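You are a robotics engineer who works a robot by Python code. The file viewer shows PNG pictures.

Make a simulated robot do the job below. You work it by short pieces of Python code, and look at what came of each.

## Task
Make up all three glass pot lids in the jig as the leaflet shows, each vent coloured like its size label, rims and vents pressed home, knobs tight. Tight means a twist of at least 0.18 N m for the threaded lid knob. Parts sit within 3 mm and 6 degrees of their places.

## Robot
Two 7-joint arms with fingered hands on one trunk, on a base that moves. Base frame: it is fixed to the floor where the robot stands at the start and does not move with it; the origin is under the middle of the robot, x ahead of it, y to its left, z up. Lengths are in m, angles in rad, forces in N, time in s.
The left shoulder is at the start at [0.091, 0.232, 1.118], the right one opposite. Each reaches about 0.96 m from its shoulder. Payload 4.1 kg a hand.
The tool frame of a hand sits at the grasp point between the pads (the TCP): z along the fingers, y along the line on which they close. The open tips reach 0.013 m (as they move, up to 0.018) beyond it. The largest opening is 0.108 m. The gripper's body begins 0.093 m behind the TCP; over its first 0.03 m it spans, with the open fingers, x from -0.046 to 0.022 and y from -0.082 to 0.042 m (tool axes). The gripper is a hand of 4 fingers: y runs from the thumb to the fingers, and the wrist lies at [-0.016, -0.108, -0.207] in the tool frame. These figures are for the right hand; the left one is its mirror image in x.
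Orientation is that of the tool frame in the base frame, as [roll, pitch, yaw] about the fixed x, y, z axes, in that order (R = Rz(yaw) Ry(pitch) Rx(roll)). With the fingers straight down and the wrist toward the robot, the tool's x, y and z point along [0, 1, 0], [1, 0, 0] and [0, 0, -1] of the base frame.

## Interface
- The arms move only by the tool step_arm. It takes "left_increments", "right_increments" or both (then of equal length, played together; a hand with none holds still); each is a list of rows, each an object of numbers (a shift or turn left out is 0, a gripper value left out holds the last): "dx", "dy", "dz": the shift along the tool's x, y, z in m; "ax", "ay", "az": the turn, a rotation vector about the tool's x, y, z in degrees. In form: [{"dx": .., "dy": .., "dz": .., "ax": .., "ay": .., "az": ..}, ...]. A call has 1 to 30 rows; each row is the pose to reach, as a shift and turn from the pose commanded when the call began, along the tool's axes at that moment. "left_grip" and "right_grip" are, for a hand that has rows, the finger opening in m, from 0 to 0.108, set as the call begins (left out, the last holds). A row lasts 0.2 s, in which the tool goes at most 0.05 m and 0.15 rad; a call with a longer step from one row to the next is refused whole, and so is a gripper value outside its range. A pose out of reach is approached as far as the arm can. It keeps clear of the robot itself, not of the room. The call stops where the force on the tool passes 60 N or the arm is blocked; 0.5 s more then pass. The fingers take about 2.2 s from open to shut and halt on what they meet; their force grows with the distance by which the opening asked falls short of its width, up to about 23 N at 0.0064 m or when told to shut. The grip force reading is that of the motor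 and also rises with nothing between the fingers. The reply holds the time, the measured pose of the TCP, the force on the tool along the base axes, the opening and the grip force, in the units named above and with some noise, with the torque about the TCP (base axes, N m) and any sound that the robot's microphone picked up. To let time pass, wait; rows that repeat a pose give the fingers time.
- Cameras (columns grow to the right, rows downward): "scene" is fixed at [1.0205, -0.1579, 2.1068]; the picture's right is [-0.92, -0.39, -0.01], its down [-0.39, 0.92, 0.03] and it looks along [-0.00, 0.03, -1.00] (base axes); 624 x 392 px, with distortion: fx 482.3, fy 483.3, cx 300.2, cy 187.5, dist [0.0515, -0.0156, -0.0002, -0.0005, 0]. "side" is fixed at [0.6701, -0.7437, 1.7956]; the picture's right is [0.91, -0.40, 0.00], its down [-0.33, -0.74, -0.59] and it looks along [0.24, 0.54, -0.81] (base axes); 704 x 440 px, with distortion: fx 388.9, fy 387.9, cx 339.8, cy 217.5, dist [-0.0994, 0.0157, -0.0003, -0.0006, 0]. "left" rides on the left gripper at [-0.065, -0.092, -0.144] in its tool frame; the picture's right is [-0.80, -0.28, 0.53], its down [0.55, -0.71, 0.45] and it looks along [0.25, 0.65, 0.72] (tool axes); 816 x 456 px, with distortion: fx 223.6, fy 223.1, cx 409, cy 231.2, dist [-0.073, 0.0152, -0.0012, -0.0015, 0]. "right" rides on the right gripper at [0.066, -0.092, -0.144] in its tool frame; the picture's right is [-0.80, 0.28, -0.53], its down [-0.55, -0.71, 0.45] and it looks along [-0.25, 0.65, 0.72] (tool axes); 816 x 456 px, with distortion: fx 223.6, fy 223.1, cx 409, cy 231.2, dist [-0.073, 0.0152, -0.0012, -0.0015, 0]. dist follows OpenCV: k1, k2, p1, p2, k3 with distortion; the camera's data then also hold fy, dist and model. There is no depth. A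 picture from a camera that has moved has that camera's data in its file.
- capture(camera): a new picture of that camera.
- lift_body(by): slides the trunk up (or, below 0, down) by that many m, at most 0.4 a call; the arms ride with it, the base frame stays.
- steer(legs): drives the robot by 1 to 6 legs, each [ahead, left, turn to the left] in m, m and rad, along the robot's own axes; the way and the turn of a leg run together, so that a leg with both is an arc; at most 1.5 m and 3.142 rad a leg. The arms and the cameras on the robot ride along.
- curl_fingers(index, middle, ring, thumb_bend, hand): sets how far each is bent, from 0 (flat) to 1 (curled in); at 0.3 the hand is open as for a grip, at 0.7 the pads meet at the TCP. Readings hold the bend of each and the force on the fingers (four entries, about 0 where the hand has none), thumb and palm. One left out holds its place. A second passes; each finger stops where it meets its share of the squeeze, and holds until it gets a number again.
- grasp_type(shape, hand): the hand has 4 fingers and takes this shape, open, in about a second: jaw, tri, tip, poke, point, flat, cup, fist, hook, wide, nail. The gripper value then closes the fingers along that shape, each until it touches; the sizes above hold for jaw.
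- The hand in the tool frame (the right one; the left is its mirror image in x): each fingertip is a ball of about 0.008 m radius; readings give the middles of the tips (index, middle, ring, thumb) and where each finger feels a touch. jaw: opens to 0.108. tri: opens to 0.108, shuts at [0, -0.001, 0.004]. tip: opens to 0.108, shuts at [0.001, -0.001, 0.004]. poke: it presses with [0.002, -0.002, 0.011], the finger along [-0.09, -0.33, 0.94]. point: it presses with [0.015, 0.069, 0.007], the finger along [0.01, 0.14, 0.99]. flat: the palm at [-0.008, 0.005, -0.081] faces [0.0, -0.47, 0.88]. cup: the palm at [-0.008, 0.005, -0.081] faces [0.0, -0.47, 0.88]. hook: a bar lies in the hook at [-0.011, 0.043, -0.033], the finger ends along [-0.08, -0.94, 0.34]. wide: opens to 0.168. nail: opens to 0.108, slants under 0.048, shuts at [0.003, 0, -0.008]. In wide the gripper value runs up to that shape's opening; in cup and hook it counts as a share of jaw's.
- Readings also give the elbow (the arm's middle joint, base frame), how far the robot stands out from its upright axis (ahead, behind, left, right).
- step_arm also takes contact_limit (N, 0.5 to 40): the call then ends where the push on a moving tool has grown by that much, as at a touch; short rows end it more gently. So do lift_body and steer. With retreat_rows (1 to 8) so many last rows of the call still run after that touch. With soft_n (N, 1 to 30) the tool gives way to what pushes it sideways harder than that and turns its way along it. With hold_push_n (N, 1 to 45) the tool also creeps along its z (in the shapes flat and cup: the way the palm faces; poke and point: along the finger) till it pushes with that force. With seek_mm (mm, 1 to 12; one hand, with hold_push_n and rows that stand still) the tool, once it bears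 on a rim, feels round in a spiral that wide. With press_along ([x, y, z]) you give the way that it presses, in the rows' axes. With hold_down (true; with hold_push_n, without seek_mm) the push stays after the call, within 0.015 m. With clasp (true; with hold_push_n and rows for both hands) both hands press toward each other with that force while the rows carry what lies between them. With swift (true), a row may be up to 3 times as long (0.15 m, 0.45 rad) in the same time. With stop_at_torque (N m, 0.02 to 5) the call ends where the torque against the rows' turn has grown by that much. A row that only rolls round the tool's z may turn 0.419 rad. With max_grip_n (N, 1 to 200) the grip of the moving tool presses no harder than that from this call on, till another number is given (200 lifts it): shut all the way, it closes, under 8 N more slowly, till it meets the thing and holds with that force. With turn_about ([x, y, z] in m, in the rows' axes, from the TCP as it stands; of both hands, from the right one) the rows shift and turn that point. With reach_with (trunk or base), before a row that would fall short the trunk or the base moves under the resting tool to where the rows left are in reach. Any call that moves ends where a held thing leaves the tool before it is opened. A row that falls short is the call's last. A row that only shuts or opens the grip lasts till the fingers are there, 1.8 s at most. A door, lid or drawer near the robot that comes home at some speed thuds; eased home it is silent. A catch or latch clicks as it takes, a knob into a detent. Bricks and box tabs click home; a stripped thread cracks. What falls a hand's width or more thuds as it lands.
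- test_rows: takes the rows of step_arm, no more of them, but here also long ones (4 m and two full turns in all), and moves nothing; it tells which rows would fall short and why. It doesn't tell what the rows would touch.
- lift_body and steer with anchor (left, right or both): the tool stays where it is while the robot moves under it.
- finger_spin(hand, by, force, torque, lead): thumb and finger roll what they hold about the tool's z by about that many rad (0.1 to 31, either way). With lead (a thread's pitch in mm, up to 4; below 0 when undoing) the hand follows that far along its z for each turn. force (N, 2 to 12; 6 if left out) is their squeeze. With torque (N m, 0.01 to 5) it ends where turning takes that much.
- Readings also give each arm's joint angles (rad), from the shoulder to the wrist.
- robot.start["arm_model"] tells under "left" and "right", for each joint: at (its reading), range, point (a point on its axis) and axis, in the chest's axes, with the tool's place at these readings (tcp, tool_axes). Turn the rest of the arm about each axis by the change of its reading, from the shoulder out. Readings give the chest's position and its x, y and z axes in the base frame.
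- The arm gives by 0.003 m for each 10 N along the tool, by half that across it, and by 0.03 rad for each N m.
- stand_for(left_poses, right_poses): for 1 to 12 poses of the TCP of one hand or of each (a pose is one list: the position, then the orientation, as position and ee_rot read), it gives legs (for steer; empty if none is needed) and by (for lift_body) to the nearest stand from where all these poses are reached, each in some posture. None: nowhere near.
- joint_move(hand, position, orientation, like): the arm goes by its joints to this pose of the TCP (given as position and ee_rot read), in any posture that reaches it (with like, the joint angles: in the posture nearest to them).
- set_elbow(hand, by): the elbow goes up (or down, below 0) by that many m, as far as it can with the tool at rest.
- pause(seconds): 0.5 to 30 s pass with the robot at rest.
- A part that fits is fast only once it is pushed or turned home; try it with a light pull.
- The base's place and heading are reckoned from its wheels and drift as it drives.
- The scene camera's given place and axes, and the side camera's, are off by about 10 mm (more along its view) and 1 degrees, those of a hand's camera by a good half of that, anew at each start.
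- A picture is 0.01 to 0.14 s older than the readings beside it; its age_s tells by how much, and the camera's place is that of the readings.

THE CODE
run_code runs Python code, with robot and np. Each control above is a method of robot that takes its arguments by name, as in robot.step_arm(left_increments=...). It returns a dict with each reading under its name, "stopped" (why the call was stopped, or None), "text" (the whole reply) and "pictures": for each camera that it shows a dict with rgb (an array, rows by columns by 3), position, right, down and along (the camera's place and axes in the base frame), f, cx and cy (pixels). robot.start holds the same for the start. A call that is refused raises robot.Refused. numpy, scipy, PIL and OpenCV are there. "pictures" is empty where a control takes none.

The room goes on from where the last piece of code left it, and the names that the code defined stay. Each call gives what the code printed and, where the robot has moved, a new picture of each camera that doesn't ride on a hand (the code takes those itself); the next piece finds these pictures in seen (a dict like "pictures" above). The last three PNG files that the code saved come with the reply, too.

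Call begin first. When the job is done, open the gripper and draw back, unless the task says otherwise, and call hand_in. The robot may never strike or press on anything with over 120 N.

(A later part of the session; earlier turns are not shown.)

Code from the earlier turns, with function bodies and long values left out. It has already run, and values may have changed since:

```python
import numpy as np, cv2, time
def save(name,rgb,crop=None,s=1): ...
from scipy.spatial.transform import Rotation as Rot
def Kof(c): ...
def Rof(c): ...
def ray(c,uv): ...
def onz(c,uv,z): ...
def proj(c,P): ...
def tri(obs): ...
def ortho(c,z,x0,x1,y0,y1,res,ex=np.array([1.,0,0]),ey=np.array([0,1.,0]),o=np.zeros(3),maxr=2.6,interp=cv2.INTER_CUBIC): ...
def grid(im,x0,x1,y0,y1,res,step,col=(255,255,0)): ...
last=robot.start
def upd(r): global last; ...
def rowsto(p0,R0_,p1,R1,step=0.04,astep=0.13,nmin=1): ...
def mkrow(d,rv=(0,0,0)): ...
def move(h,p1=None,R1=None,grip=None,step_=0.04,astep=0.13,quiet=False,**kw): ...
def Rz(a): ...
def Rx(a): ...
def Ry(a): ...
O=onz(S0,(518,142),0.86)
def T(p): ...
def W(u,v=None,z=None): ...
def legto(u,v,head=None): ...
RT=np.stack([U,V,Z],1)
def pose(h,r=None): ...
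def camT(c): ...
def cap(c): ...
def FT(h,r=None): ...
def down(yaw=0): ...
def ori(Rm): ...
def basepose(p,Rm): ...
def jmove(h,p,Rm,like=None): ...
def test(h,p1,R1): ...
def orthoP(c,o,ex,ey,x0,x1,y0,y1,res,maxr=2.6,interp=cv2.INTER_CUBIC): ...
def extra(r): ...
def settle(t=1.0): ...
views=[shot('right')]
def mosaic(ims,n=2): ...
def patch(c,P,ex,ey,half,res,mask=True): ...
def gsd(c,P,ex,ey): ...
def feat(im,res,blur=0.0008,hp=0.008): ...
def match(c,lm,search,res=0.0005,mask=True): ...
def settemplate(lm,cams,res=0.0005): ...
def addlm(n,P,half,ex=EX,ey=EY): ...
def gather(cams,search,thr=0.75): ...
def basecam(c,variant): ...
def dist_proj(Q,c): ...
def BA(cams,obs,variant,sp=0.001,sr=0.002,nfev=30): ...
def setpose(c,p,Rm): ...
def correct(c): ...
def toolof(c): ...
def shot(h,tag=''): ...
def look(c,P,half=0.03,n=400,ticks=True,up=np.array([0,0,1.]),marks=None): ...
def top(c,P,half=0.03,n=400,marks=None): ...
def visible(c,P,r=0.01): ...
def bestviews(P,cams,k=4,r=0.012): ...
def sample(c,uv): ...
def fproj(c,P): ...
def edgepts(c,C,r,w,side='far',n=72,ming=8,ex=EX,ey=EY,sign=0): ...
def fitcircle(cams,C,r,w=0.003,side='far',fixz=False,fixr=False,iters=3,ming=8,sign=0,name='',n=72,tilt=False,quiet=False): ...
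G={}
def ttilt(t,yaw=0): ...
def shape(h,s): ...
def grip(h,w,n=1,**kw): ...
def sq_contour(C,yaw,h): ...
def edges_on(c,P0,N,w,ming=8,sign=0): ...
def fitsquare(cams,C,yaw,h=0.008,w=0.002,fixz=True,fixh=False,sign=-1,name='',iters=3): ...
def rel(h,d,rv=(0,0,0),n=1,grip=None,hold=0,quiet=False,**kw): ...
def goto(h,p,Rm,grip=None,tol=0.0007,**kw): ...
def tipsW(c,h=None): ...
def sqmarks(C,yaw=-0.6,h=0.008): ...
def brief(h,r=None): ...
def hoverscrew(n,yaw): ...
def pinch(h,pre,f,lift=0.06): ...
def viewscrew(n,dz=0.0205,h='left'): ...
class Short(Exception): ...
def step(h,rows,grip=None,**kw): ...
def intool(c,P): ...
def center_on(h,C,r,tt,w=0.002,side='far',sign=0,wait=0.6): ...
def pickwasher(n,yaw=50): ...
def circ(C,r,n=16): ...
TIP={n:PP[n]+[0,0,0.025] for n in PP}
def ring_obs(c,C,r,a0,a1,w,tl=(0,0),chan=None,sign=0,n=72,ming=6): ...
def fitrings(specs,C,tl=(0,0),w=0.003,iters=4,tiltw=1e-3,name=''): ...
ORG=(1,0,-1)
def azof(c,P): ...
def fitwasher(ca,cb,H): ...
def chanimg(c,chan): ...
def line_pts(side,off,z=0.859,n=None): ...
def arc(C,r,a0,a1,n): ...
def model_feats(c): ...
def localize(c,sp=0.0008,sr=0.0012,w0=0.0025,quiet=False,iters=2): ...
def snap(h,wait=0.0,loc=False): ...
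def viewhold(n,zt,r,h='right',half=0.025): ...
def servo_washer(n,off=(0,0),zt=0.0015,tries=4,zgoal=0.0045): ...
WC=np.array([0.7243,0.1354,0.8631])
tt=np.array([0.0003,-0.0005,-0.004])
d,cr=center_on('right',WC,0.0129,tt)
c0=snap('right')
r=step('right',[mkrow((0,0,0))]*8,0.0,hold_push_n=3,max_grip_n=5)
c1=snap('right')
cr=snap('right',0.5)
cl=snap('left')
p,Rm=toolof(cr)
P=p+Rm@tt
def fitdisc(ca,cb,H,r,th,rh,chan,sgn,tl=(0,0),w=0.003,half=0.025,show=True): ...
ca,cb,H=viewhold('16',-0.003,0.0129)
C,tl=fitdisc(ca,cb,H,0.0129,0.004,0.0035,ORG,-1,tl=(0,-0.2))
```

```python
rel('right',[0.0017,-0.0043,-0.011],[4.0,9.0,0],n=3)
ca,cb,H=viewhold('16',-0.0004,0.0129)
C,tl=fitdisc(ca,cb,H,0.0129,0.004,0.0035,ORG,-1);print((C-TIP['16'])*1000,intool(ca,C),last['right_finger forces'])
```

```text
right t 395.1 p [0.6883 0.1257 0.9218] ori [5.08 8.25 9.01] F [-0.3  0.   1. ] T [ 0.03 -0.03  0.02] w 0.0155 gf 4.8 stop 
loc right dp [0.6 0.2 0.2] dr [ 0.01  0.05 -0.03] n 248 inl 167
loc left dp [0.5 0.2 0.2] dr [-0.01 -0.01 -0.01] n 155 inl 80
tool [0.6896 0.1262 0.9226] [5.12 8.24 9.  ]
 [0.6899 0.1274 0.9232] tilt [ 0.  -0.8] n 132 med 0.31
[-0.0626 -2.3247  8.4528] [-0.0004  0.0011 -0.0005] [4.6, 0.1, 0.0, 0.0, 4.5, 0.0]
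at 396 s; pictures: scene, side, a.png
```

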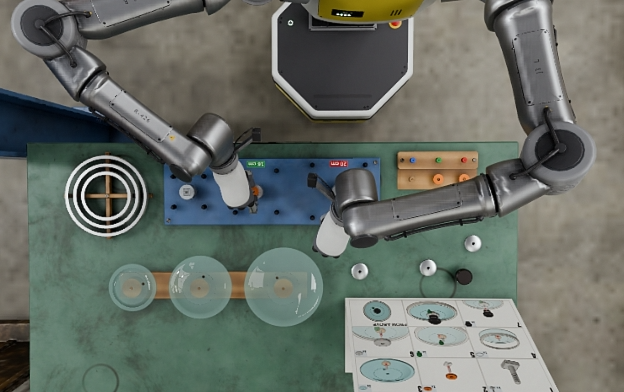

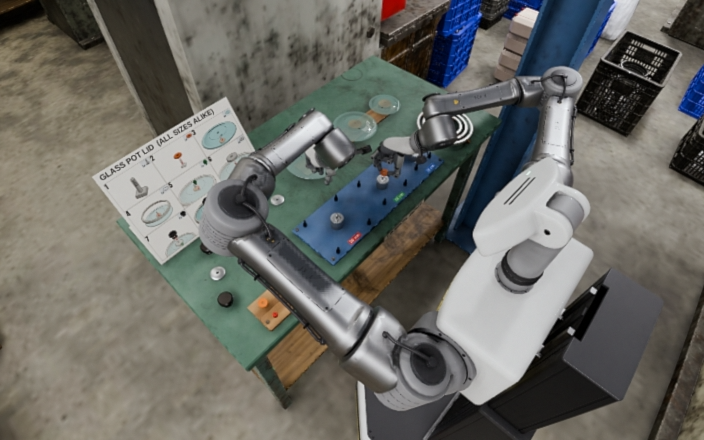

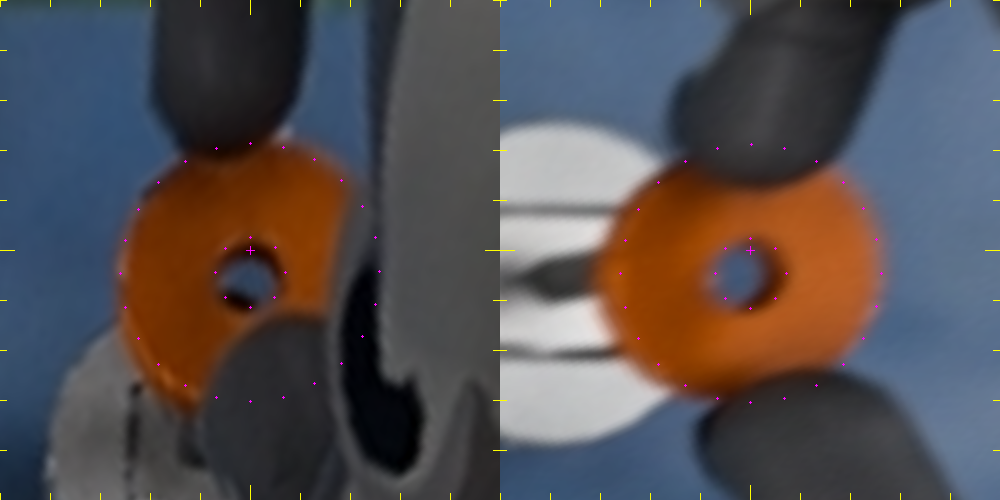

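```python
rel('right',[0,0,0.04],n=3,quiet=True)
HP=np.array([0.47,0.26,0.94])
RR=Rz(10)@Ry(45)@down(0)
def leftpose(Rr):
    z=-Rr[:,0];y=-Rr[:,2];return np.stack([np.cross(y,z),y,z],1)
RL=leftpose(RR)
move('left',[0.25,0.22,1.0],down(-20),quiet=True)
print(test('left',HP-0.08*RL[:,2],RL)[:400]);print(test('right',HP,RR)[:400]);print(last['right_finger forces'])
save('a.png',mosaic([look(c0,WC,0.02,400),look(views[8],G['w2'][0],0.02,400),look(ca,C,0.02,400),look(cb,C,0.02,400)],4))
```

```text
left hand would fall short: row 3, 4, 5 (row 3: joint 7 at its end (1 is at the shoulder); short by 0.027 m and 0.192 rad; another posture of the arm reaches the last pose; with reach_with the robot looks for a place from which the rows are in reach)
left fingertips at the last pose, as now bent (base frame): [[0.849, -0.044, 1.008], [0.797, -0.067, 1.031], [0.78, -0.057, 1.035], [0.823, -0.059, 0
every row is in reach
right fingertips at the last pose, as now bent (base frame): [[0.875, -0.006, 0.947], [0.925, 0.002, 0.978], [0.941, 0.01, 0.971], [0.894, -0.033, 0.947]]
[4.5, 0.1, 0.0, 0.0, 4.5, 0.0]
at 399 s; pictures: scene, side, a.png
```

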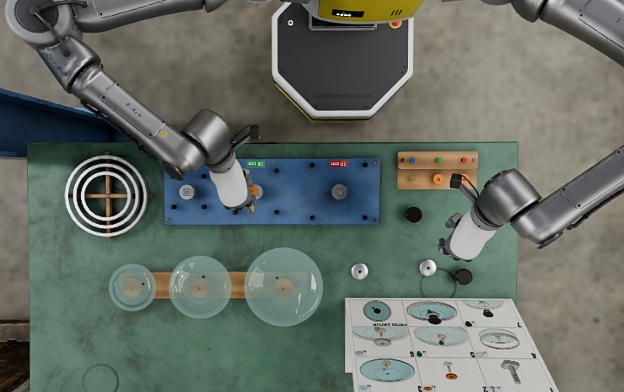

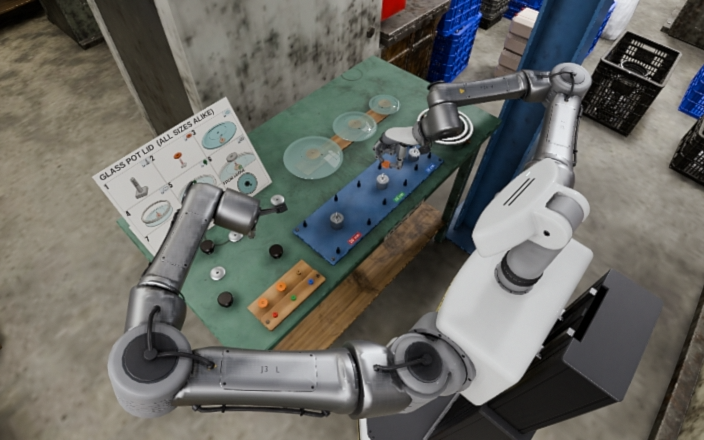

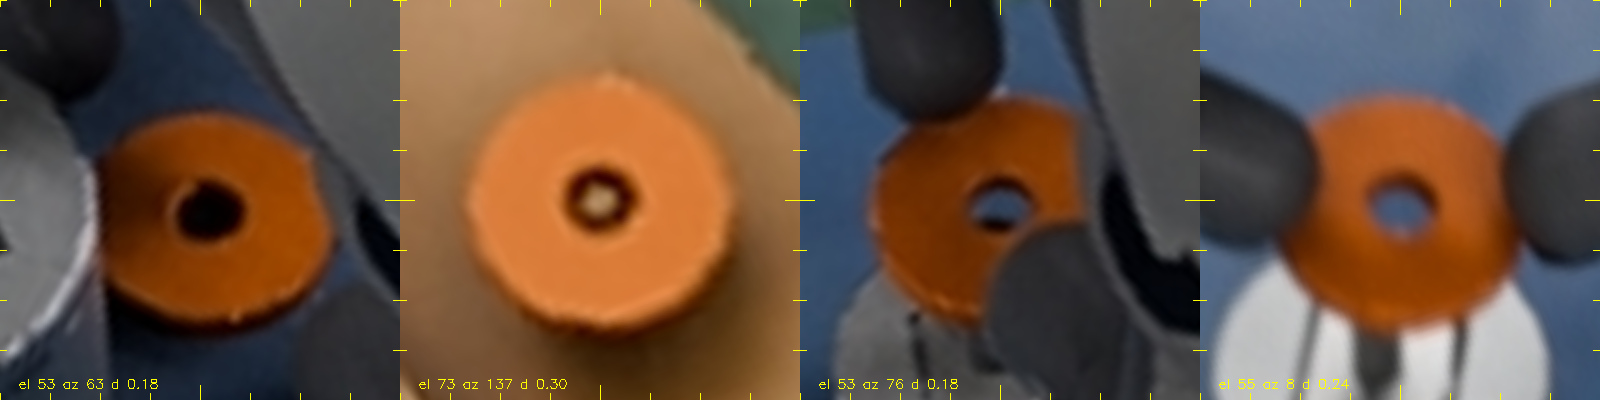

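```python
AM=robot.start['arm_model']
def chest(r=None):
    r=r or last
    return RT.T@(np.array(r['chest position'])-O),RT.T@np.array(r['chest axes']).T
def rodr(a,t):
    K=np.array([[0,-a[2],a[1]],[a[2],0,-a[0]],[-a[1],a[0],0]]);return np.eye(3)+np.sin(t)*K+(1-np.cos(t))*K@K
def fk(h,q,ch=None):
    m=AM[h];cp,cR=ch or chest();Rm=np.eye(3);t=np.zeros(3);pts=[];axs=[]
    for i in range(7):
        a=np.array(m['axis'][i]);a=a/np.linalg.norm(a);p=np.array(m['point'][i]);Ri=rodr(a,q[i]-m['at'][i])
        pts.append(cp+cR@(Rm@p+t));axs.append(cR@Rm@a)
        t=Rm@(p-Ri@p)+t;Rm=Rm@Ri
    return cp+cR@(Rm@np.array(m['tcp'])+t),cR@Rm@np.array(m['tool_axes']).T,np.array(pts),np.array(axs)
def ik(h,p,Rm,q0,ch=None,it=60):
    rg=np.array(AM[h]['range']);q=np.array(q0,float);ch=ch or chest()
    for k in range(it):
        a,b,pts,axs=fk(h,q,ch);e=np.r_[p-a,0.3*Rot.from_matrix(Rm@b.T).as_rotvec()]
        if np.linalg.norm(e)<3e-4: return q,pts
        J=np.r_[np.cross(axs,a-pts).T,0.3*axs.T]
        dq=J.T@np.linalg.solve(J@J.T+1e-4*np.eye(6),e);dq*=min(1,0.4/np.abs(dq).max())
        q=np.clip(q+dq,rg[:,0]+0.03,rg[:,1]-0.03)
    return None,None
def margin(h,q): rg=np.array(AM[h]['range']);return np.minimum(q-rg[:,0],rg[:,1]-q).min()
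def ikall(h,p,Rm,ch=None,n=40,show=6):
    rg=np.array(AM[h]['range']);rs=np.random.RandomState(0);out=[]
    for i in range(n):
        q,pts=ik(h,np.array(p),Rm,rs.uniform(rg[:,0],rg[:,1])*0.8,ch)
        if q is not None: out.append((margin(h,q),q,pts))
    out.sort(key=lambda x:-x[0]);keep=[]
    for o in out:
        if all(np.abs(o[1]-k[1]).max()>0.6 for k in keep): keep.append(o)
    for m_,q,pts in keep[:show]: print('m %.2f'%m_,q.round(2),'elbow',pts[3].round(2),'wrist',pts[5].round(2))
    return keep
print(fk('left',last['left_joint angles'])[0],pose('left')[0],chest()[0],last['left_joint angles'])
ikall('left',HP-0.01*RL[:,2],RL);print()
for yw in (25,40):
    R_=leftpose(Rz(yw)@Ry(45)@down(0));print(yw);ikall('left',HP,R_,show=3);ikall('right',HP,Rz(yw)@Ry(45)@down(0),show=2)
```

```text
[0.2489 0.2193 1.0027] [0.2504 0.2231 1.0014] [ 0.4202 -0.3864  1.1299] [1.747, 1.255, -1.613, 1.864, -1.684, 0.876, -2.396]
m 1.05 [ 0.87  0.65 -0.86  1.42 -0.79  0.64  1.82] elbow [ 0.02 -0.    0.96] wrist [0.24 0.24 1.02]
m 0.90 [ 1.14  0.84 -1.39  1.61  0.13  0.39  1.14] elbow [-0.02  0.02  1.06] wrist [0.24 0.24 1.02]
m 0.75 [ 1.44  0.89 -1.78  1.76  0.98  0.44  0.47] elbow [-0.    0.04  1.16] wrist [0.24 0.24 1.02]
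m 0.75 [ 0.97  0.77 -0.86  1.76  2.06 -0.48 -0.81] elbow [-0.01  0.    1.01] wrist [0.24 0.24 1.02]
m 0.71 [ 0.67  0.31 -0.25  1.77  1.48 -1.08 -0.64] elbow [ 0.11 -0.04  0.86] wrist [0.24 0.24 1.02]
m 0.14 [ 1.89  0.67 -2.42  1.78  1.55  0.93  0.22] elbow [0.11 0.06 1.28] wrist [0.24 0.24 1.02]

25
m 0.82 [ 0.96  0.79 -1.17  1.69 -0.44  0.07  1.62] elbow [-0.02 -0.    1.  ] wrist [0.26 0.18 1.01]
m 0.69 [ 0.96  0.8  -1.19  1.82  0.22 -0.06  0.97] elbow [-0.02 -0.01  1.  ] wrist [0.26 0.18 1.01]
m 0.66 [ 0.61  0.32 -0.3   1.55 -1.71  0.83  2.34] elbow [ 0.1  -0.06  0.85] wrist [0.26 0.18 1.01]
m 0.68 [ 0.77  0.6  -0.44  1.83  1.3  -1.19  0.74] elbow [ 0.83 -0.03  0.93] wrist [0.66 0.23 1.07]
m 0.58 [ 1.63  1.01 -1.74  1.81  2.28 -0.23  0.41] elbow [0.87 0.01 1.23] wrist [0.66 0.23 1.07]
40
m 0.63 [ 0.92  0.78 -1.2   1.88 -0.28 -0.39  1.46] elbow [-0.02 -0.01  0.99] wrist [0.29 0.13 1.01]
m 0.54 [ 0.72  0.61 -0.9   1.97  0.18 -0.51  0.78] elbow [ 0.02 -0.04  0.91] wrist [0.29 0.13 1.01]
m 0.49 [ 0.49  0.21 -0.46  2.03  0.54 -0.86  0.01] elbow [ 0.14 -0.1   0.81] wrist [0.29 0.13 1.01]
m 0.89 [ 1.08  0.84 -0.88  1.63  1.91 -0.94  0.34] elbow [0.87 0.   1.06] wrist [0.66 0.28 1.07]
m 0.53 [ 0.82  0.44 -0.26  1.62  1.43 -1.48  0.39] elbow [ 0.77 -0.01  0.92] wrist [0.66 0.28 1.07]
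at 399 s; pictures: none, as the robot has not moved
```

```python
move('left',[0.22,0.10,1.18],down(-15))
Ph=np.array([0.33,0.16,1.17])
q1,_=ik('left',Ph,RL,[1.6,0.85,-2.0,1.77,1.25,0.6,0.35]);print(q1)
q0=np.array(last['left_joint angles'])
for s in np.linspace(0,1,9):
    a,b,pts,_=fk('left',q0+(q1-q0)*s);print(a.round(2),'wrist',pts[5].round(2),'elbow',pts[3].round(2))
```

```text
left t 400.9 p [0.2168 0.0957 1.1847] ori [ -0.21   0.34 -14.71] F [-0.5  0.3  0.1] T [-0.03 -0.02 -0.02] w 0.023 gf 0.1 stop 
[ 2.1067  1.3945 -2.2273  2.1251  0.8451  0.6128  0.872 ]
[0.22 0.09 1.19] wrist [ 0.17 -0.01  1.39] elbow [-0.12 -0.16  1.34]
[0.27 0.05 1.18] wrist [0.18 0.   1.39] elbow [-0.11 -0.15  1.34]
[0.32 0.02 1.19] wrist [0.18 0.02 1.38] elbow [-0.11 -0.15  1.34]
[0.35 0.02 1.21] wrist [0.17 0.04 1.37] elbow [-0.11 -0.14  1.34]
[0.37 0.05 1.23] wrist [0.17 0.06 1.35] elbow [-0.11 -0.14  1.34]
[0.37 0.08 1.23] wrist [0.16 0.08 1.33] elbow [-0.1  -0.13  1.34]
[0.36 0.11 1.22] wrist [0.15 0.1  1.31] elbow [-0.1  -0.13  1.34]
[0.35 0.14 1.19] wrist [0.13 0.12 1.28] elbow [-0.1  -0.12  1.34]
[0.33 0.16 1.17] wrist [0.11 0.14 1.24] elbow [-0.1  -0.12  1.34]
at 401 s; pictures: scene, side
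```

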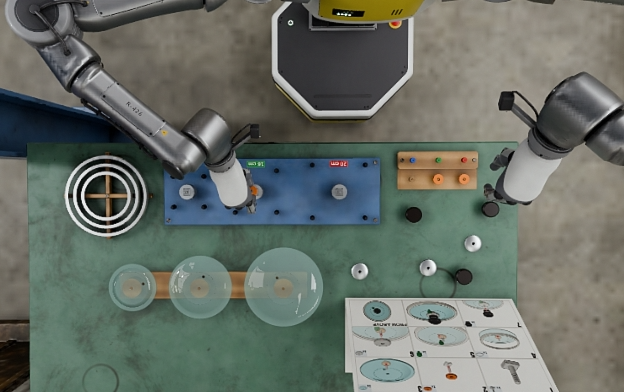

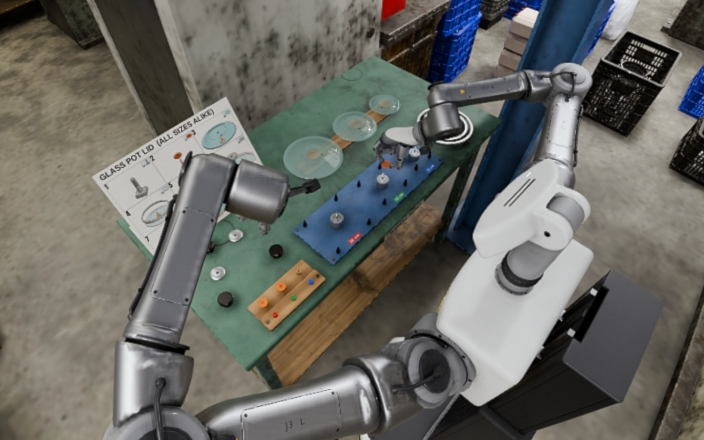

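```python
jmove('left',Ph,RL,like=q1);print(last['left_joint angles'])
print(test('left',HP-0.06*RL[:,2],RL)[:200])
move('left',HP-0.07*RL[:,2],RL,grip=0.022);print(last['left_joint angles'],T(last['left_elbow']))
ikall('left',[0.40,0.26,0.87],ttilt(-28,-90),show=3)
move('right',[0.58,0.2,0.98],Rz(10)@Ry(25)@down(0),quiet=True)
move('right',HP,RR);print(last['right_joint angles'],last['right_finger forces'])
ca=snap('right',0.8);cb=snap('left');p,Rm=toolof(ca)
save('a.png',np.vstack([ca['rgb'],cb['rgb']]),s=1.2)
save('b.png',mosaic([look(ca,p,0.04,500),look(cb,p,0.04,500)]))
```

```text
left t 404.5 p [0.3299 0.1591 1.1688] ori [ 45.18  -0.34 -80.21] F [ 1.6  0.2 -0.1] T [0.   0.01 0.02] w 0.023 gf 0.0 stop 
[2.047, 1.424, -2.15, 2.131, 0.784, 0.588, 0.925]
every row is in reach
left fingertips at the last pose, as now bent (base frame): [[0.86, -0.034, 0.994], [0.807, -0.057, 1.017], [0.79, -0.047, 1.021], [0.833, -0.049, 0.967]]
left t 406.7 p [0.4195 0.2523 0.993 ] ori [ 44.61   0.46 -79.7 ] F [ 0.1 -0.7 -0.9] T [ 0.   -0.04 -0.02] w 0.0204 gf 0.2 stop 
[1.614, 1.011, -1.937, 1.861, 1.056, 0.531, 0.473] [-0.0261  0.0169  1.2221]
m 0.65 [ 1.45  0.54 -1.31  1.5   1.58 -1.36 -0.33] elbow [0.12 0.08 1.13] wrist [0.4  0.28 1.1 ]
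m 0.48 [ 1.81  0.49 -2.08  1.13 -0.77  0.96  2.22] elbow [0.17 0.08 1.24] wrist [0.4  0.28 1.1 ]
m 0.05 [ 1.04  0.18 -0.57  1.44  0.93 -1.96 -0.53] elbow [0.2  0.04 0.96] wrist [0.4  0.28 1.1 ]
right t 410.2 p [0.4717 0.2605 0.9401] ori [ 0.09 44.86  9.87] F [-0.8  0.1  0.7] T [-0.01  0.    0.01] w 0.0153 gf 5.1 stop 
[1.114, 0.998, -1.107, 1.637, -1.564, 0.557, -2.295] [5.2, 0.0, 0.0, 0.0, 5.2, 0.1]
at 411 s; pictures: scene, side, a.png, b.png
```

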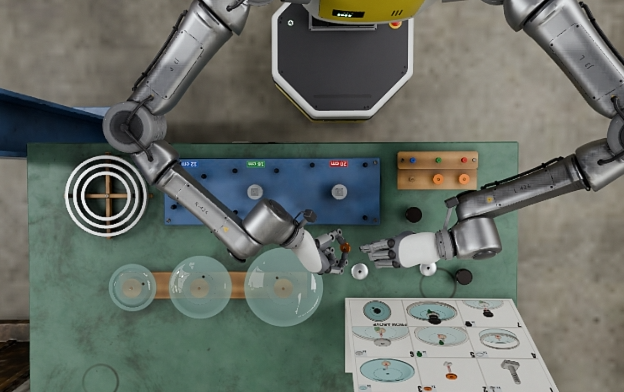

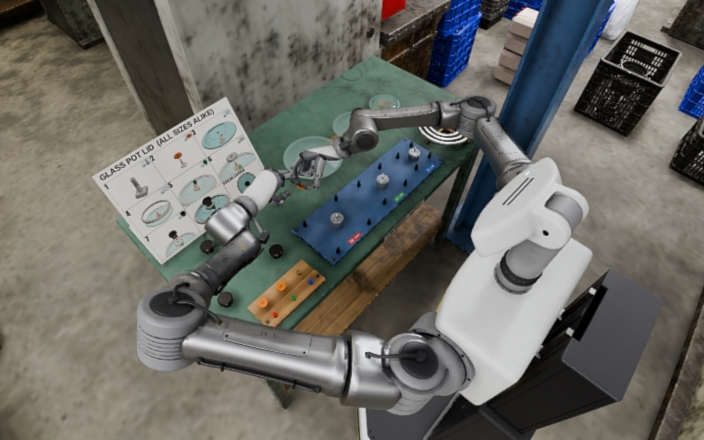

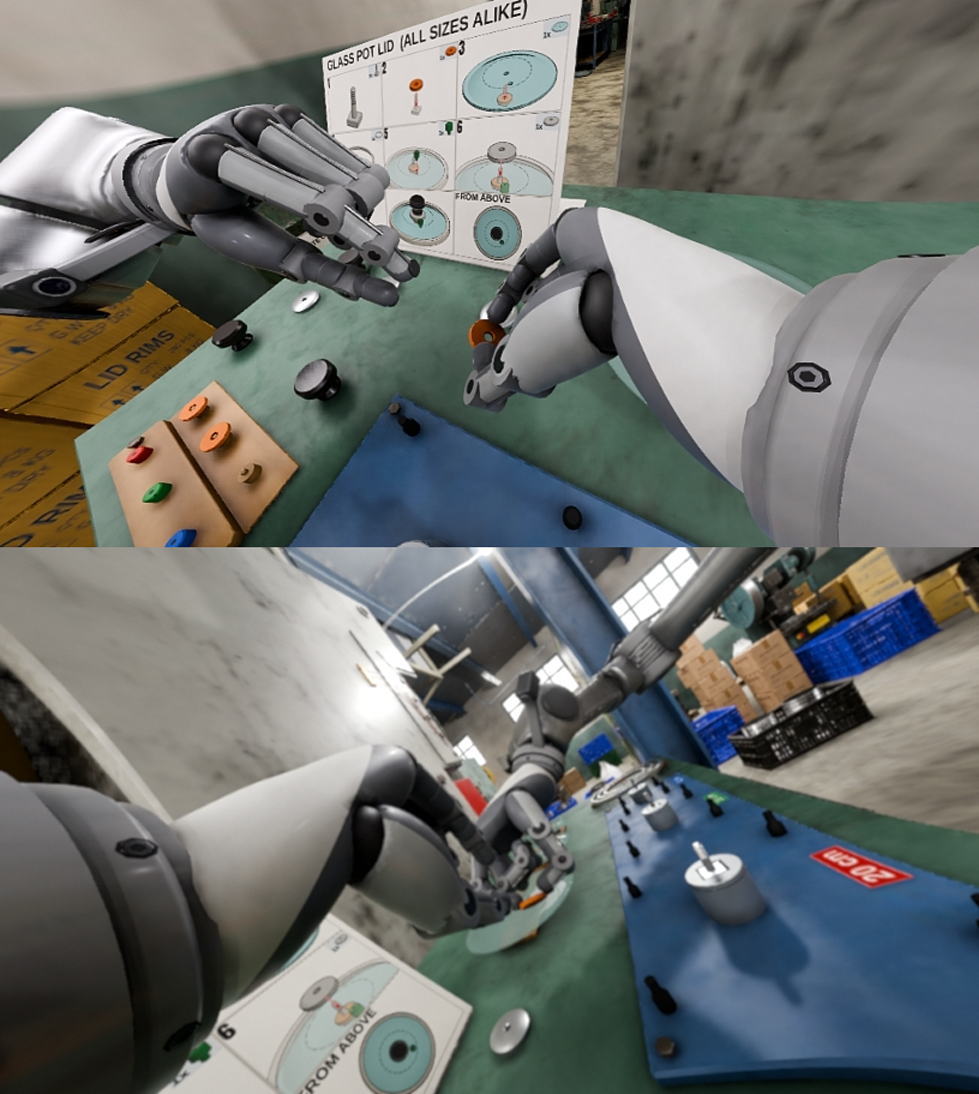

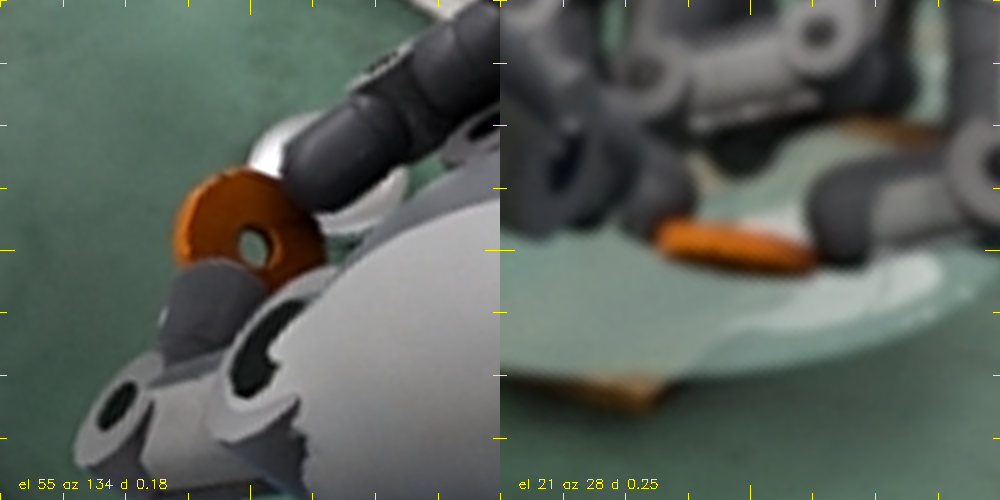

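```python
def lookpx(c,P,half,n,px,up=np.array([0,0,1.])):
    P=np.array(P,float); d=P-c['position']; d/=np.linalg.norm(d)
    ex=np.cross(d,up); ex/=np.linalg.norm(ex); ey=np.cross(ex,d); res=2*half/n
    return proj(c,P+(px[0]-n/2)*res*ex-(px[1]-n/2)*res*ey)
WCc,e=tri([(ca,lookpx(ca,p,0.04,500,(252,243))),(cb,lookpx(cb,p,0.04,500,(237,248)))]);print(WCc,e,intool(ca,WCc))
Rlev=Rot.from_euler('xyz',[5.1,9.0,9.0],degrees=True).as_matrix()@down(0)
nt=Rlev.T@np.array([0,0,1.]);nB=Rm@nt;print(nt,nB)
xr=Rm[:,0]-nB*(Rm[:,0]@nB);xr/=np.linalg.norm(xr)
RL2=np.stack([np.cross(nB,-xr),nB,-xr],1);print(ori(RL2))
PL=WCc+0.009*xr-RL2@np.array([-0.0005,-0.0005,0.004])
goto('left',PL-0.022*RL2[:,2],RL2)
ca=snap('right',0.6);cb=snap('left')
yr=np.cross(nB,xr)
mk=np.r_[[WCc+0.0129*(np.cos(a)*xr+np.sin(a)*yr) for a in np.linspace(0,6.28,16)],tipsW(cb)[[0,3]]]
save('b.png',mosaic([look(ca,WCc,0.05,550,marks=mk),look(cb,WCc,0.05,550,marks=mk)]))
```

```text
[0.4708 0.2636 0.9385] [0.0004, 0.0004] [0.0005 0.0017 0.0003]
[ 0.1564  0.0878 -0.9838] [0.5586 0.186  0.8083]
[ 54.09  -3.62 -76.57]
left t 414.8 p [0.4458 0.2587 0.9594] ori [ 54.24  -3.72 -76.55] F [-0.4  0.6  0.6] T [0.   0.03 0.01] w 0.0204 gf 0.1 stop
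at 415 s; pictures: scene, side, b.png
```

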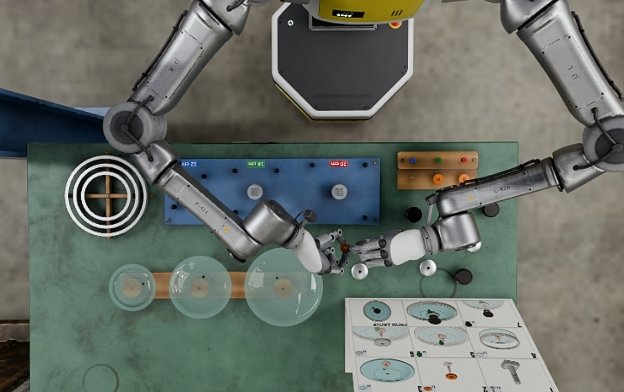

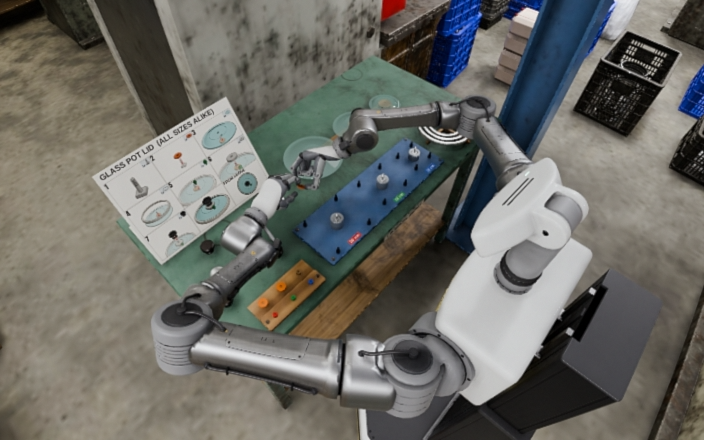

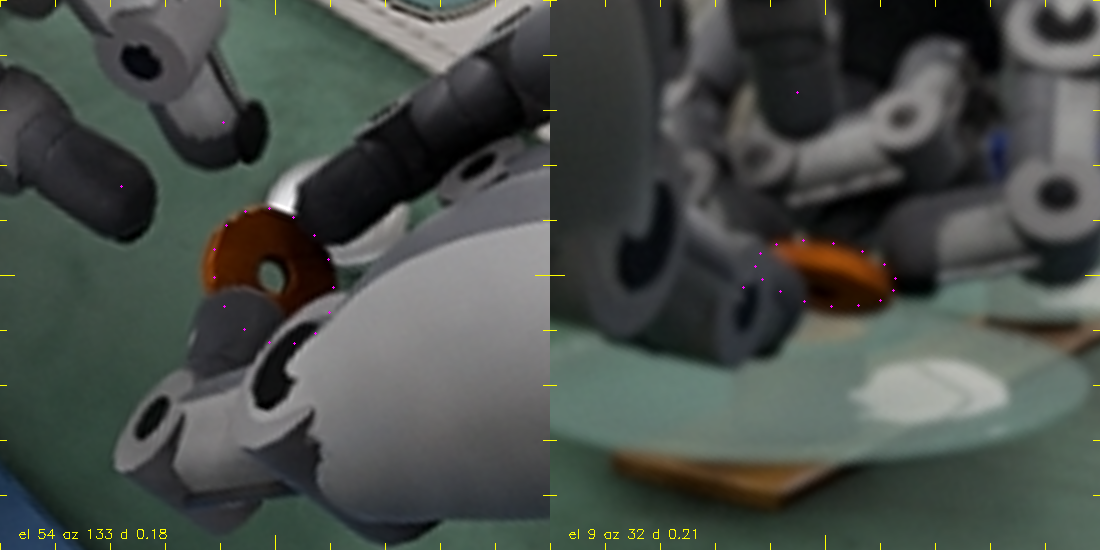

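```python
p,Rm=toolof(cb);d=PL-p;print(d)
rel('left',d,n=8,contact_limit=2.5)
ca=snap('right',0.6);cb=snap('left')
print(intool(cb,WCc),last['right_finger forces'],last['left_finger forces'])
mk=np.r_[[WCc+0.0129*(np.cos(a)*xr+np.sin(a)*yr) for a in np.linspace(0,6.28,16)],tipsW(cb)[[0,3]]]
save('b.png',mosaic([look(ca,WCc,0.04,500,marks=mk),look(cb,WCc,0.04,500,marks=mk)]))
```

```text
[ 0.0148  0.0034 -0.0124]
left t 417.3 p [0.4606 0.2622 0.9458] ori [ 53.89  -3.67 -76.66] F [ 0.3 -0.7 -0.2] T [ 0.01  0.01 -0.02] w 0.0204 gf 0.1 stop 
[-0.0006  0.0004  0.0125] [5.1, 0.0, 0.0, 0.0, 5.3, 0.0] [0.0, 0.1, 0.1, 0.0, 0.0, 0.0]
at 418 s; pictures: scene, side, b.png
```

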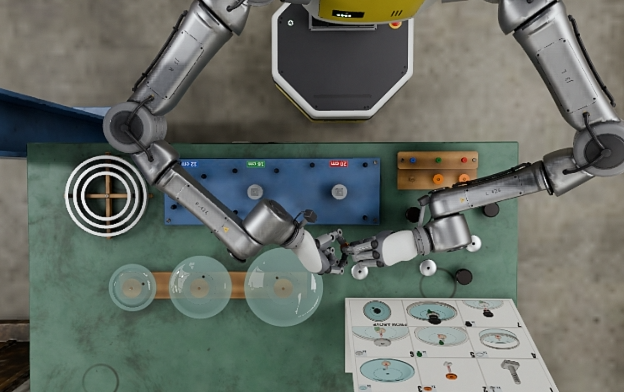

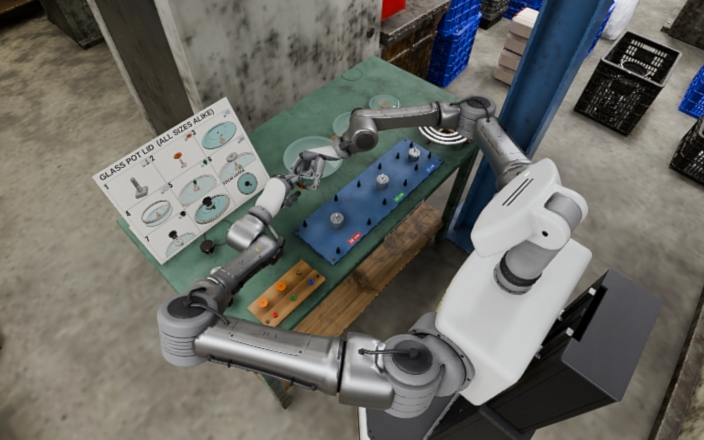

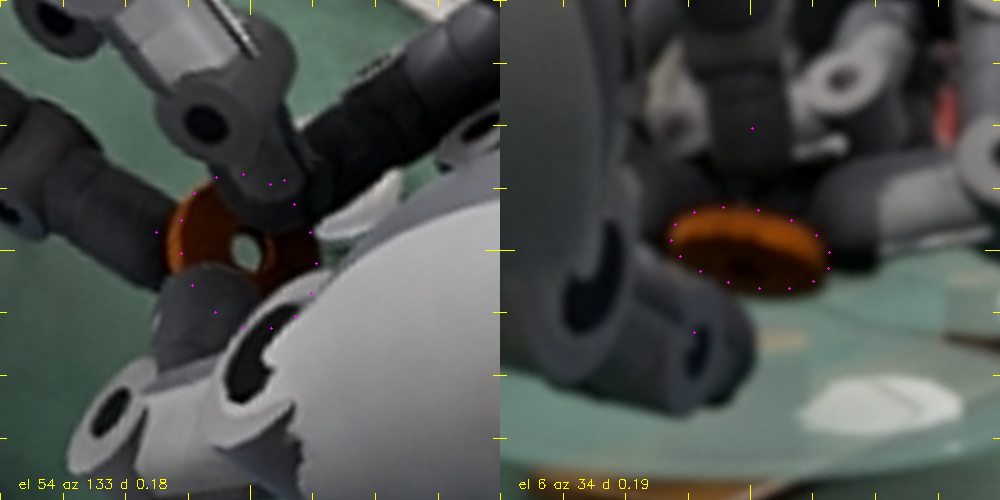

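```python
rel('left',0.001*RL2[:,2],hold=1,quiet=True)
r=grip('left',0.0,4,max_grip_n=5);brief('left');print(r['left_finger forces'],r['right_finger forces'],r.get('left_touch'))
if min(r['left_finger forces'][0],r['left_finger forces'][4])>2:
    r=grip('right',0.034,4);brief('right');print(r['left_finger forces'])
    p,Rm=pose('right');rel('right',-0.03*Rm[:,0],n=4,contact_limit=4);print(last['left_finger forces'])
ca=snap('right',0.5);cb=snap('left')
save('b.png',mosaic([look(ca,WCc,0.04,500),look(cb,WCc,0.04,500)]))
```

```text
left t 420.2 p [0.4608 0.2619 0.9457] ori [ 53.83  -3.61 -76.49] F [1.  0.3 1.3] T [ 0.01 -0.03  0.01] w 0.0004 gf 4.8 stop 
[5.6, 0.0, 0.1, 0.0, 4.2, 0.1] [4.6, 0.1, 0.0, 0.0, 5.1, 0.1] [[-0.0011, -0.0001, 0.0057], None, None, [-0.0011, -0.0034, 0.0016]]
right t 423.1 p [0.4703 0.2612 0.9402] ori [ 0.09 44.86  9.87] F [-0.3  0.5  0.2] T [ 0.02 -0.02  0.  ] w 0.0339 gf 0.1 stop 
[4.7, 0.1, 0.0, 0.0, 4.7, 0.0]
right t 424.8 p [0.4913 0.2639 0.9218] ori [ 0.09 44.86  9.87] F [-0.3  0.5  0.5] T [ 0.01  0.02 -0.05] w 0.0339 gf 0.1 stop 
[4.7, 0.1, 0.0, 0.0, 4.7, 0.1]
at 425 s; pictures: scene, side, b.png
```

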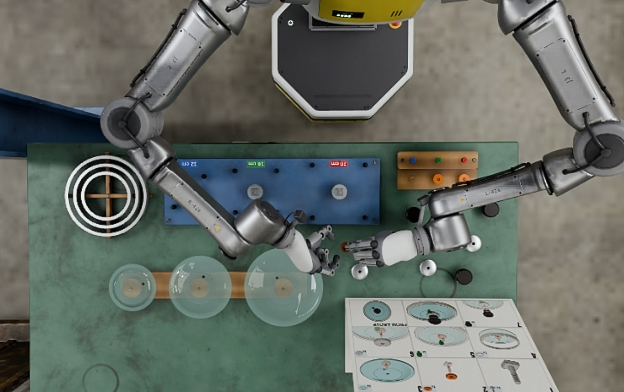

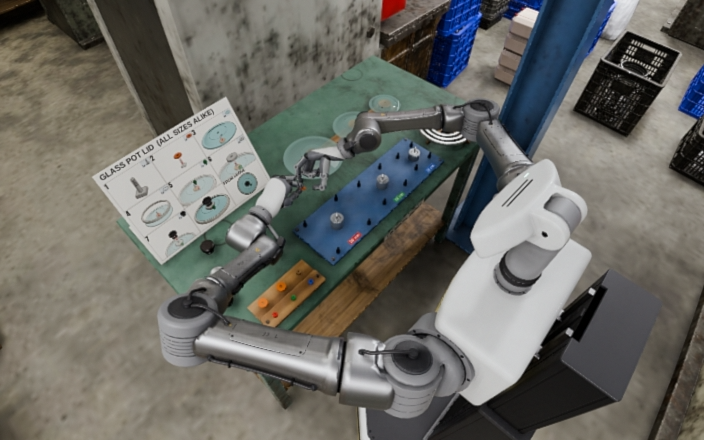

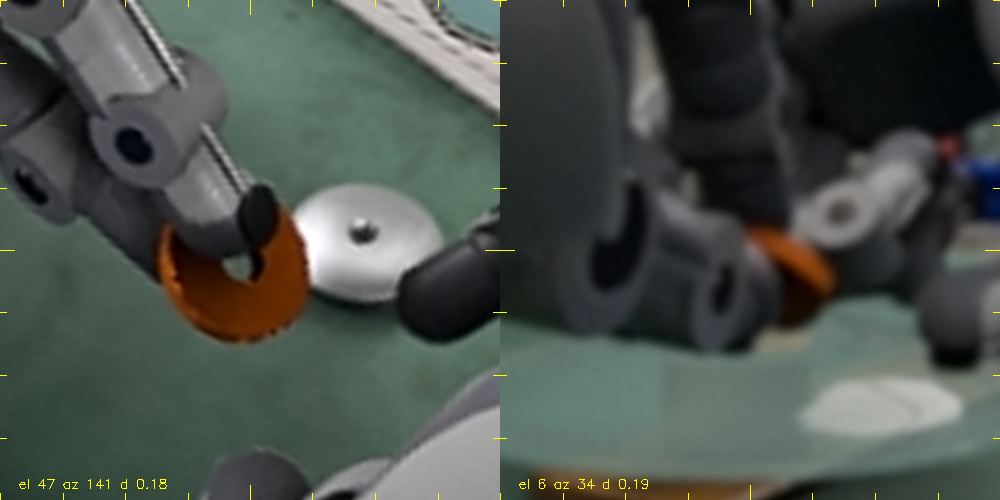

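```python
rel('right',[0.06,0,0.05],n=3,quiet=True)
move('right',[0.62,0.2,1.0],down(20))
Rt=ttilt(-25,-95);Pt=np.array([0.35,0.27,0.92])
print(test('left',Pt,Rt)[:300])
q=np.array(last['left_joint angles']);p0,R0_=pose('left');rv=Rot.from_matrix(R0_.T@Rt).as_rotvec()
for s in np.linspace(0,1,8):
    q,pts=ik('left',p0+(Pt-p0)*s,R0_@Rot.from_rotvec(rv*s).as_matrix(),q)
    if q is None: print('fail');break
    print(q.round(2),pts[3].round(2))
print(last['left_finger forces'])
```

```text
right t 428.3 p [0.6199 0.1989 1.    ] ori [ 0.15  0.29 19.89] F [ 0.  -0.2 -0.2] T [0.   0.03 0.02] w 0.0339 gf 0.0 stop 
every row is in reach
left fingertips at the last pose, as now bent (base frame): [[0.771, -0.061, 0.914], [0.787, -0.045, 0.978], [0.783, -0.027, 0.986], [0.757, -0.065, 0.922]]
[ 1.41  0.87 -1.79  1.78  1.26  0.58  0.24] [-0.    0.04  1.14]
[ 1.55  0.89 -1.94  1.77  1.13  0.5   0.41] [0.   0.04 1.19]
[ 1.72  0.86 -2.13  1.74  0.98  0.49  0.61] [0.03 0.04 1.24]
[ 1.89  0.79 -2.33  1.69  0.86  0.52  0.79] [0.07 0.04 1.29]
[ 2.03  0.67 -2.52  1.63  0.76  0.58  0.95] [0.11 0.04 1.33]
[ 2.04  0.63 -2.54  1.52  0.39  0.62  1.28] [0.13 0.04 1.33]
[ 2.05  0.58 -2.54  1.4   0.08  0.71  1.54] [0.15 0.04 1.33]
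[ 2.06  0.51 -2.54  1.29 -0.16  0.83  1.72] [0.18 0.05 1.33]
[5.0, 0.0, 0.0, 0.0, 5.0, 0.0]
at 428 s; pictures: scene, side
```

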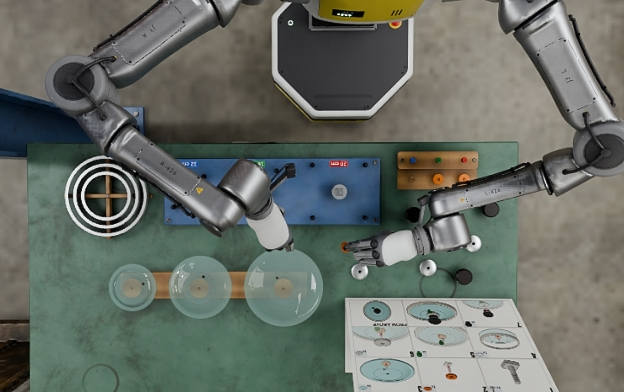

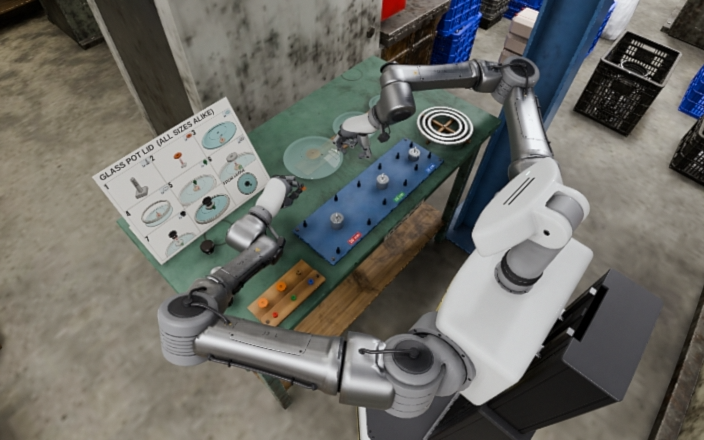

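```python
move('left',Pt,Rt,astep=0.09);print(last['left_joint angles'],last['left_finger forces'])
ca=snap('right',0.6);cb=snap('left');p,Rm=toolof(cb)
save('b.png',mosaic([look(ca,p+0.01*Rm[:,2],0.05,500),look(cb,p+0.01*Rm[:,2],0.05,500)]))
```

```text
left t 432.0 p [0.3503 0.2693 0.9205] ori [-25.07   0.11 -94.94] F [-0.2 -0.2 -0.4] T [-0.03 -0.01 -0.03] w 0.0004 gf 4.6 stop 
[2.086, 0.511, -2.559, 1.33, -0.133, 0.805, 1.705] [4.9, 0.0, 0.0, 0.1, 4.8, 0.0]
at 433 s; pictures: scene, side, b.png
```

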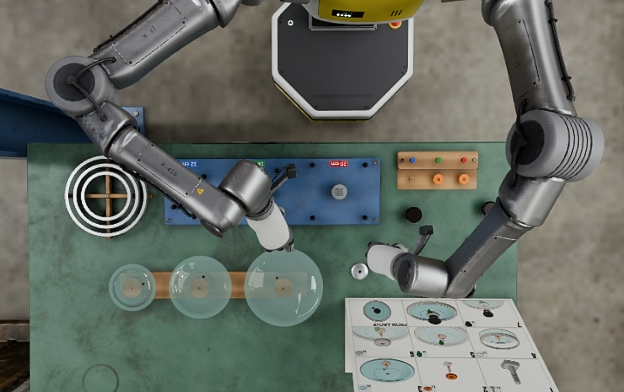

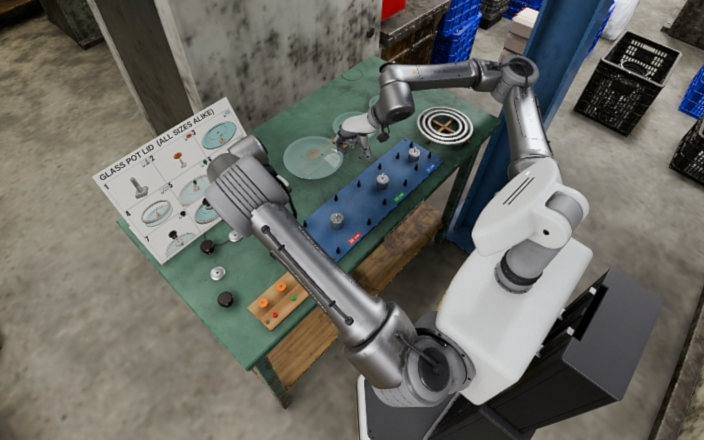

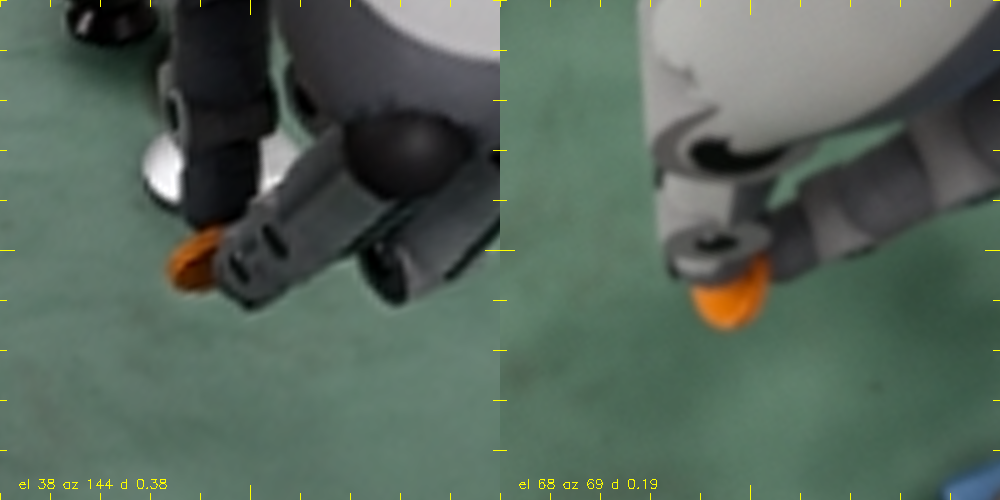

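```python
rel('left',[0,0,-0.04],n=3,contact_limit=3)
r=rel('left',[0,0,-0.018],n=12,contact_limit=1.8);print(r['left_finger forces'],r.get('left_touch'))
ca=snap('right',0.5);cb=snap('left');p,Rm=toolof(cb);P=p+0.01*Rm[:,2]
ims=[look(ca,P,0.05,400),look(cb,P,0.05,400)]
save('b.png',mosaic(ims))
```

```text
left t 435.4 p [0.3515 0.2706 0.8813] ori [-25.01   0.23 -95.17] F [ 1.  -0.2 -0.6] T [-0.02  0.03  0.03] w 0.0004 gf 5.7 stop 
left t 437.6 p [0.3498 0.2697 0.871 ] ori [-25.13   0.23 -94.99] F [ 0.4 -0.7  0.2] T [-0.03  0.04  0.03] w 0.0004 gf 5.0 stop stopped in row 9 (left hand): the force on the tool changed by as much as was asked; the commanded pose now li
[5.0, 0.0, 0.0, 0.0, 5.4, 0.1] [[-0.0011, -0.0001, 0.0038], None, None, [-0.0011, -0.0035, 0.0038]]
at 438 s; pictures: scene, side, b.png
```

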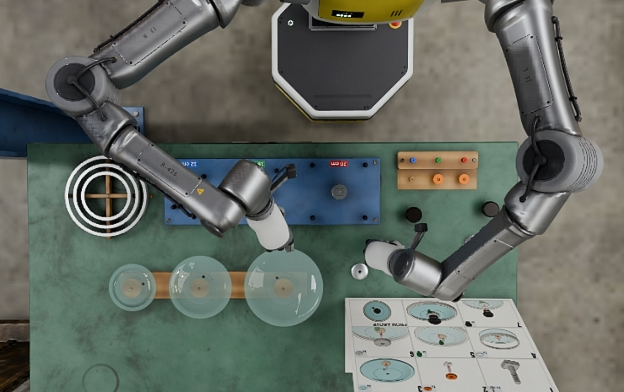

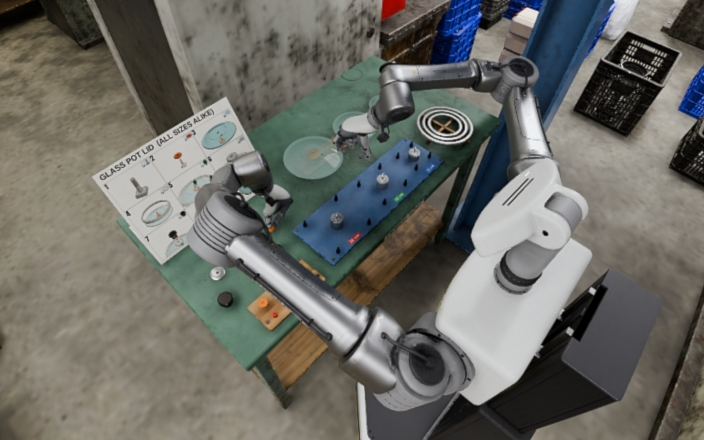

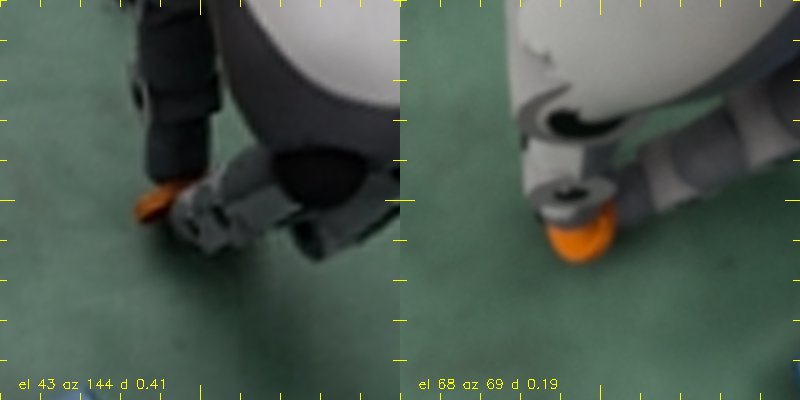

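```python
grip('left',0.010,3)
rel('left',[0.022,-0.002,0.001],n=10,contact_limit=3)
rel('left',[0,0,0.08],n=4)
ca=snap('right',0.5);cb=snap('left');P=np.array([0.345,0.27,0.853])
save('b.png',mosaic([look(ca,P,0.05,400),look(cb,P,0.05,400)]))
```

```text
left t 442.4 p [0.3709 0.2675 0.8714] ori [-25.07   0.17 -95.05] F [-0.  -0.5 -0.2] T [0.03 0.01 0.  ] w 0.0108 gf 0.1 stop 
left t 443.7 p [0.3716 0.2664 0.9499] ori [-25.01   0.17 -95.05] F [-1.2 -0.5 -0.6] T [-0.01  0.    0.01] w 0.0108 gf 0.0 stop
at 444 s; pictures: scene, side, b.png
```

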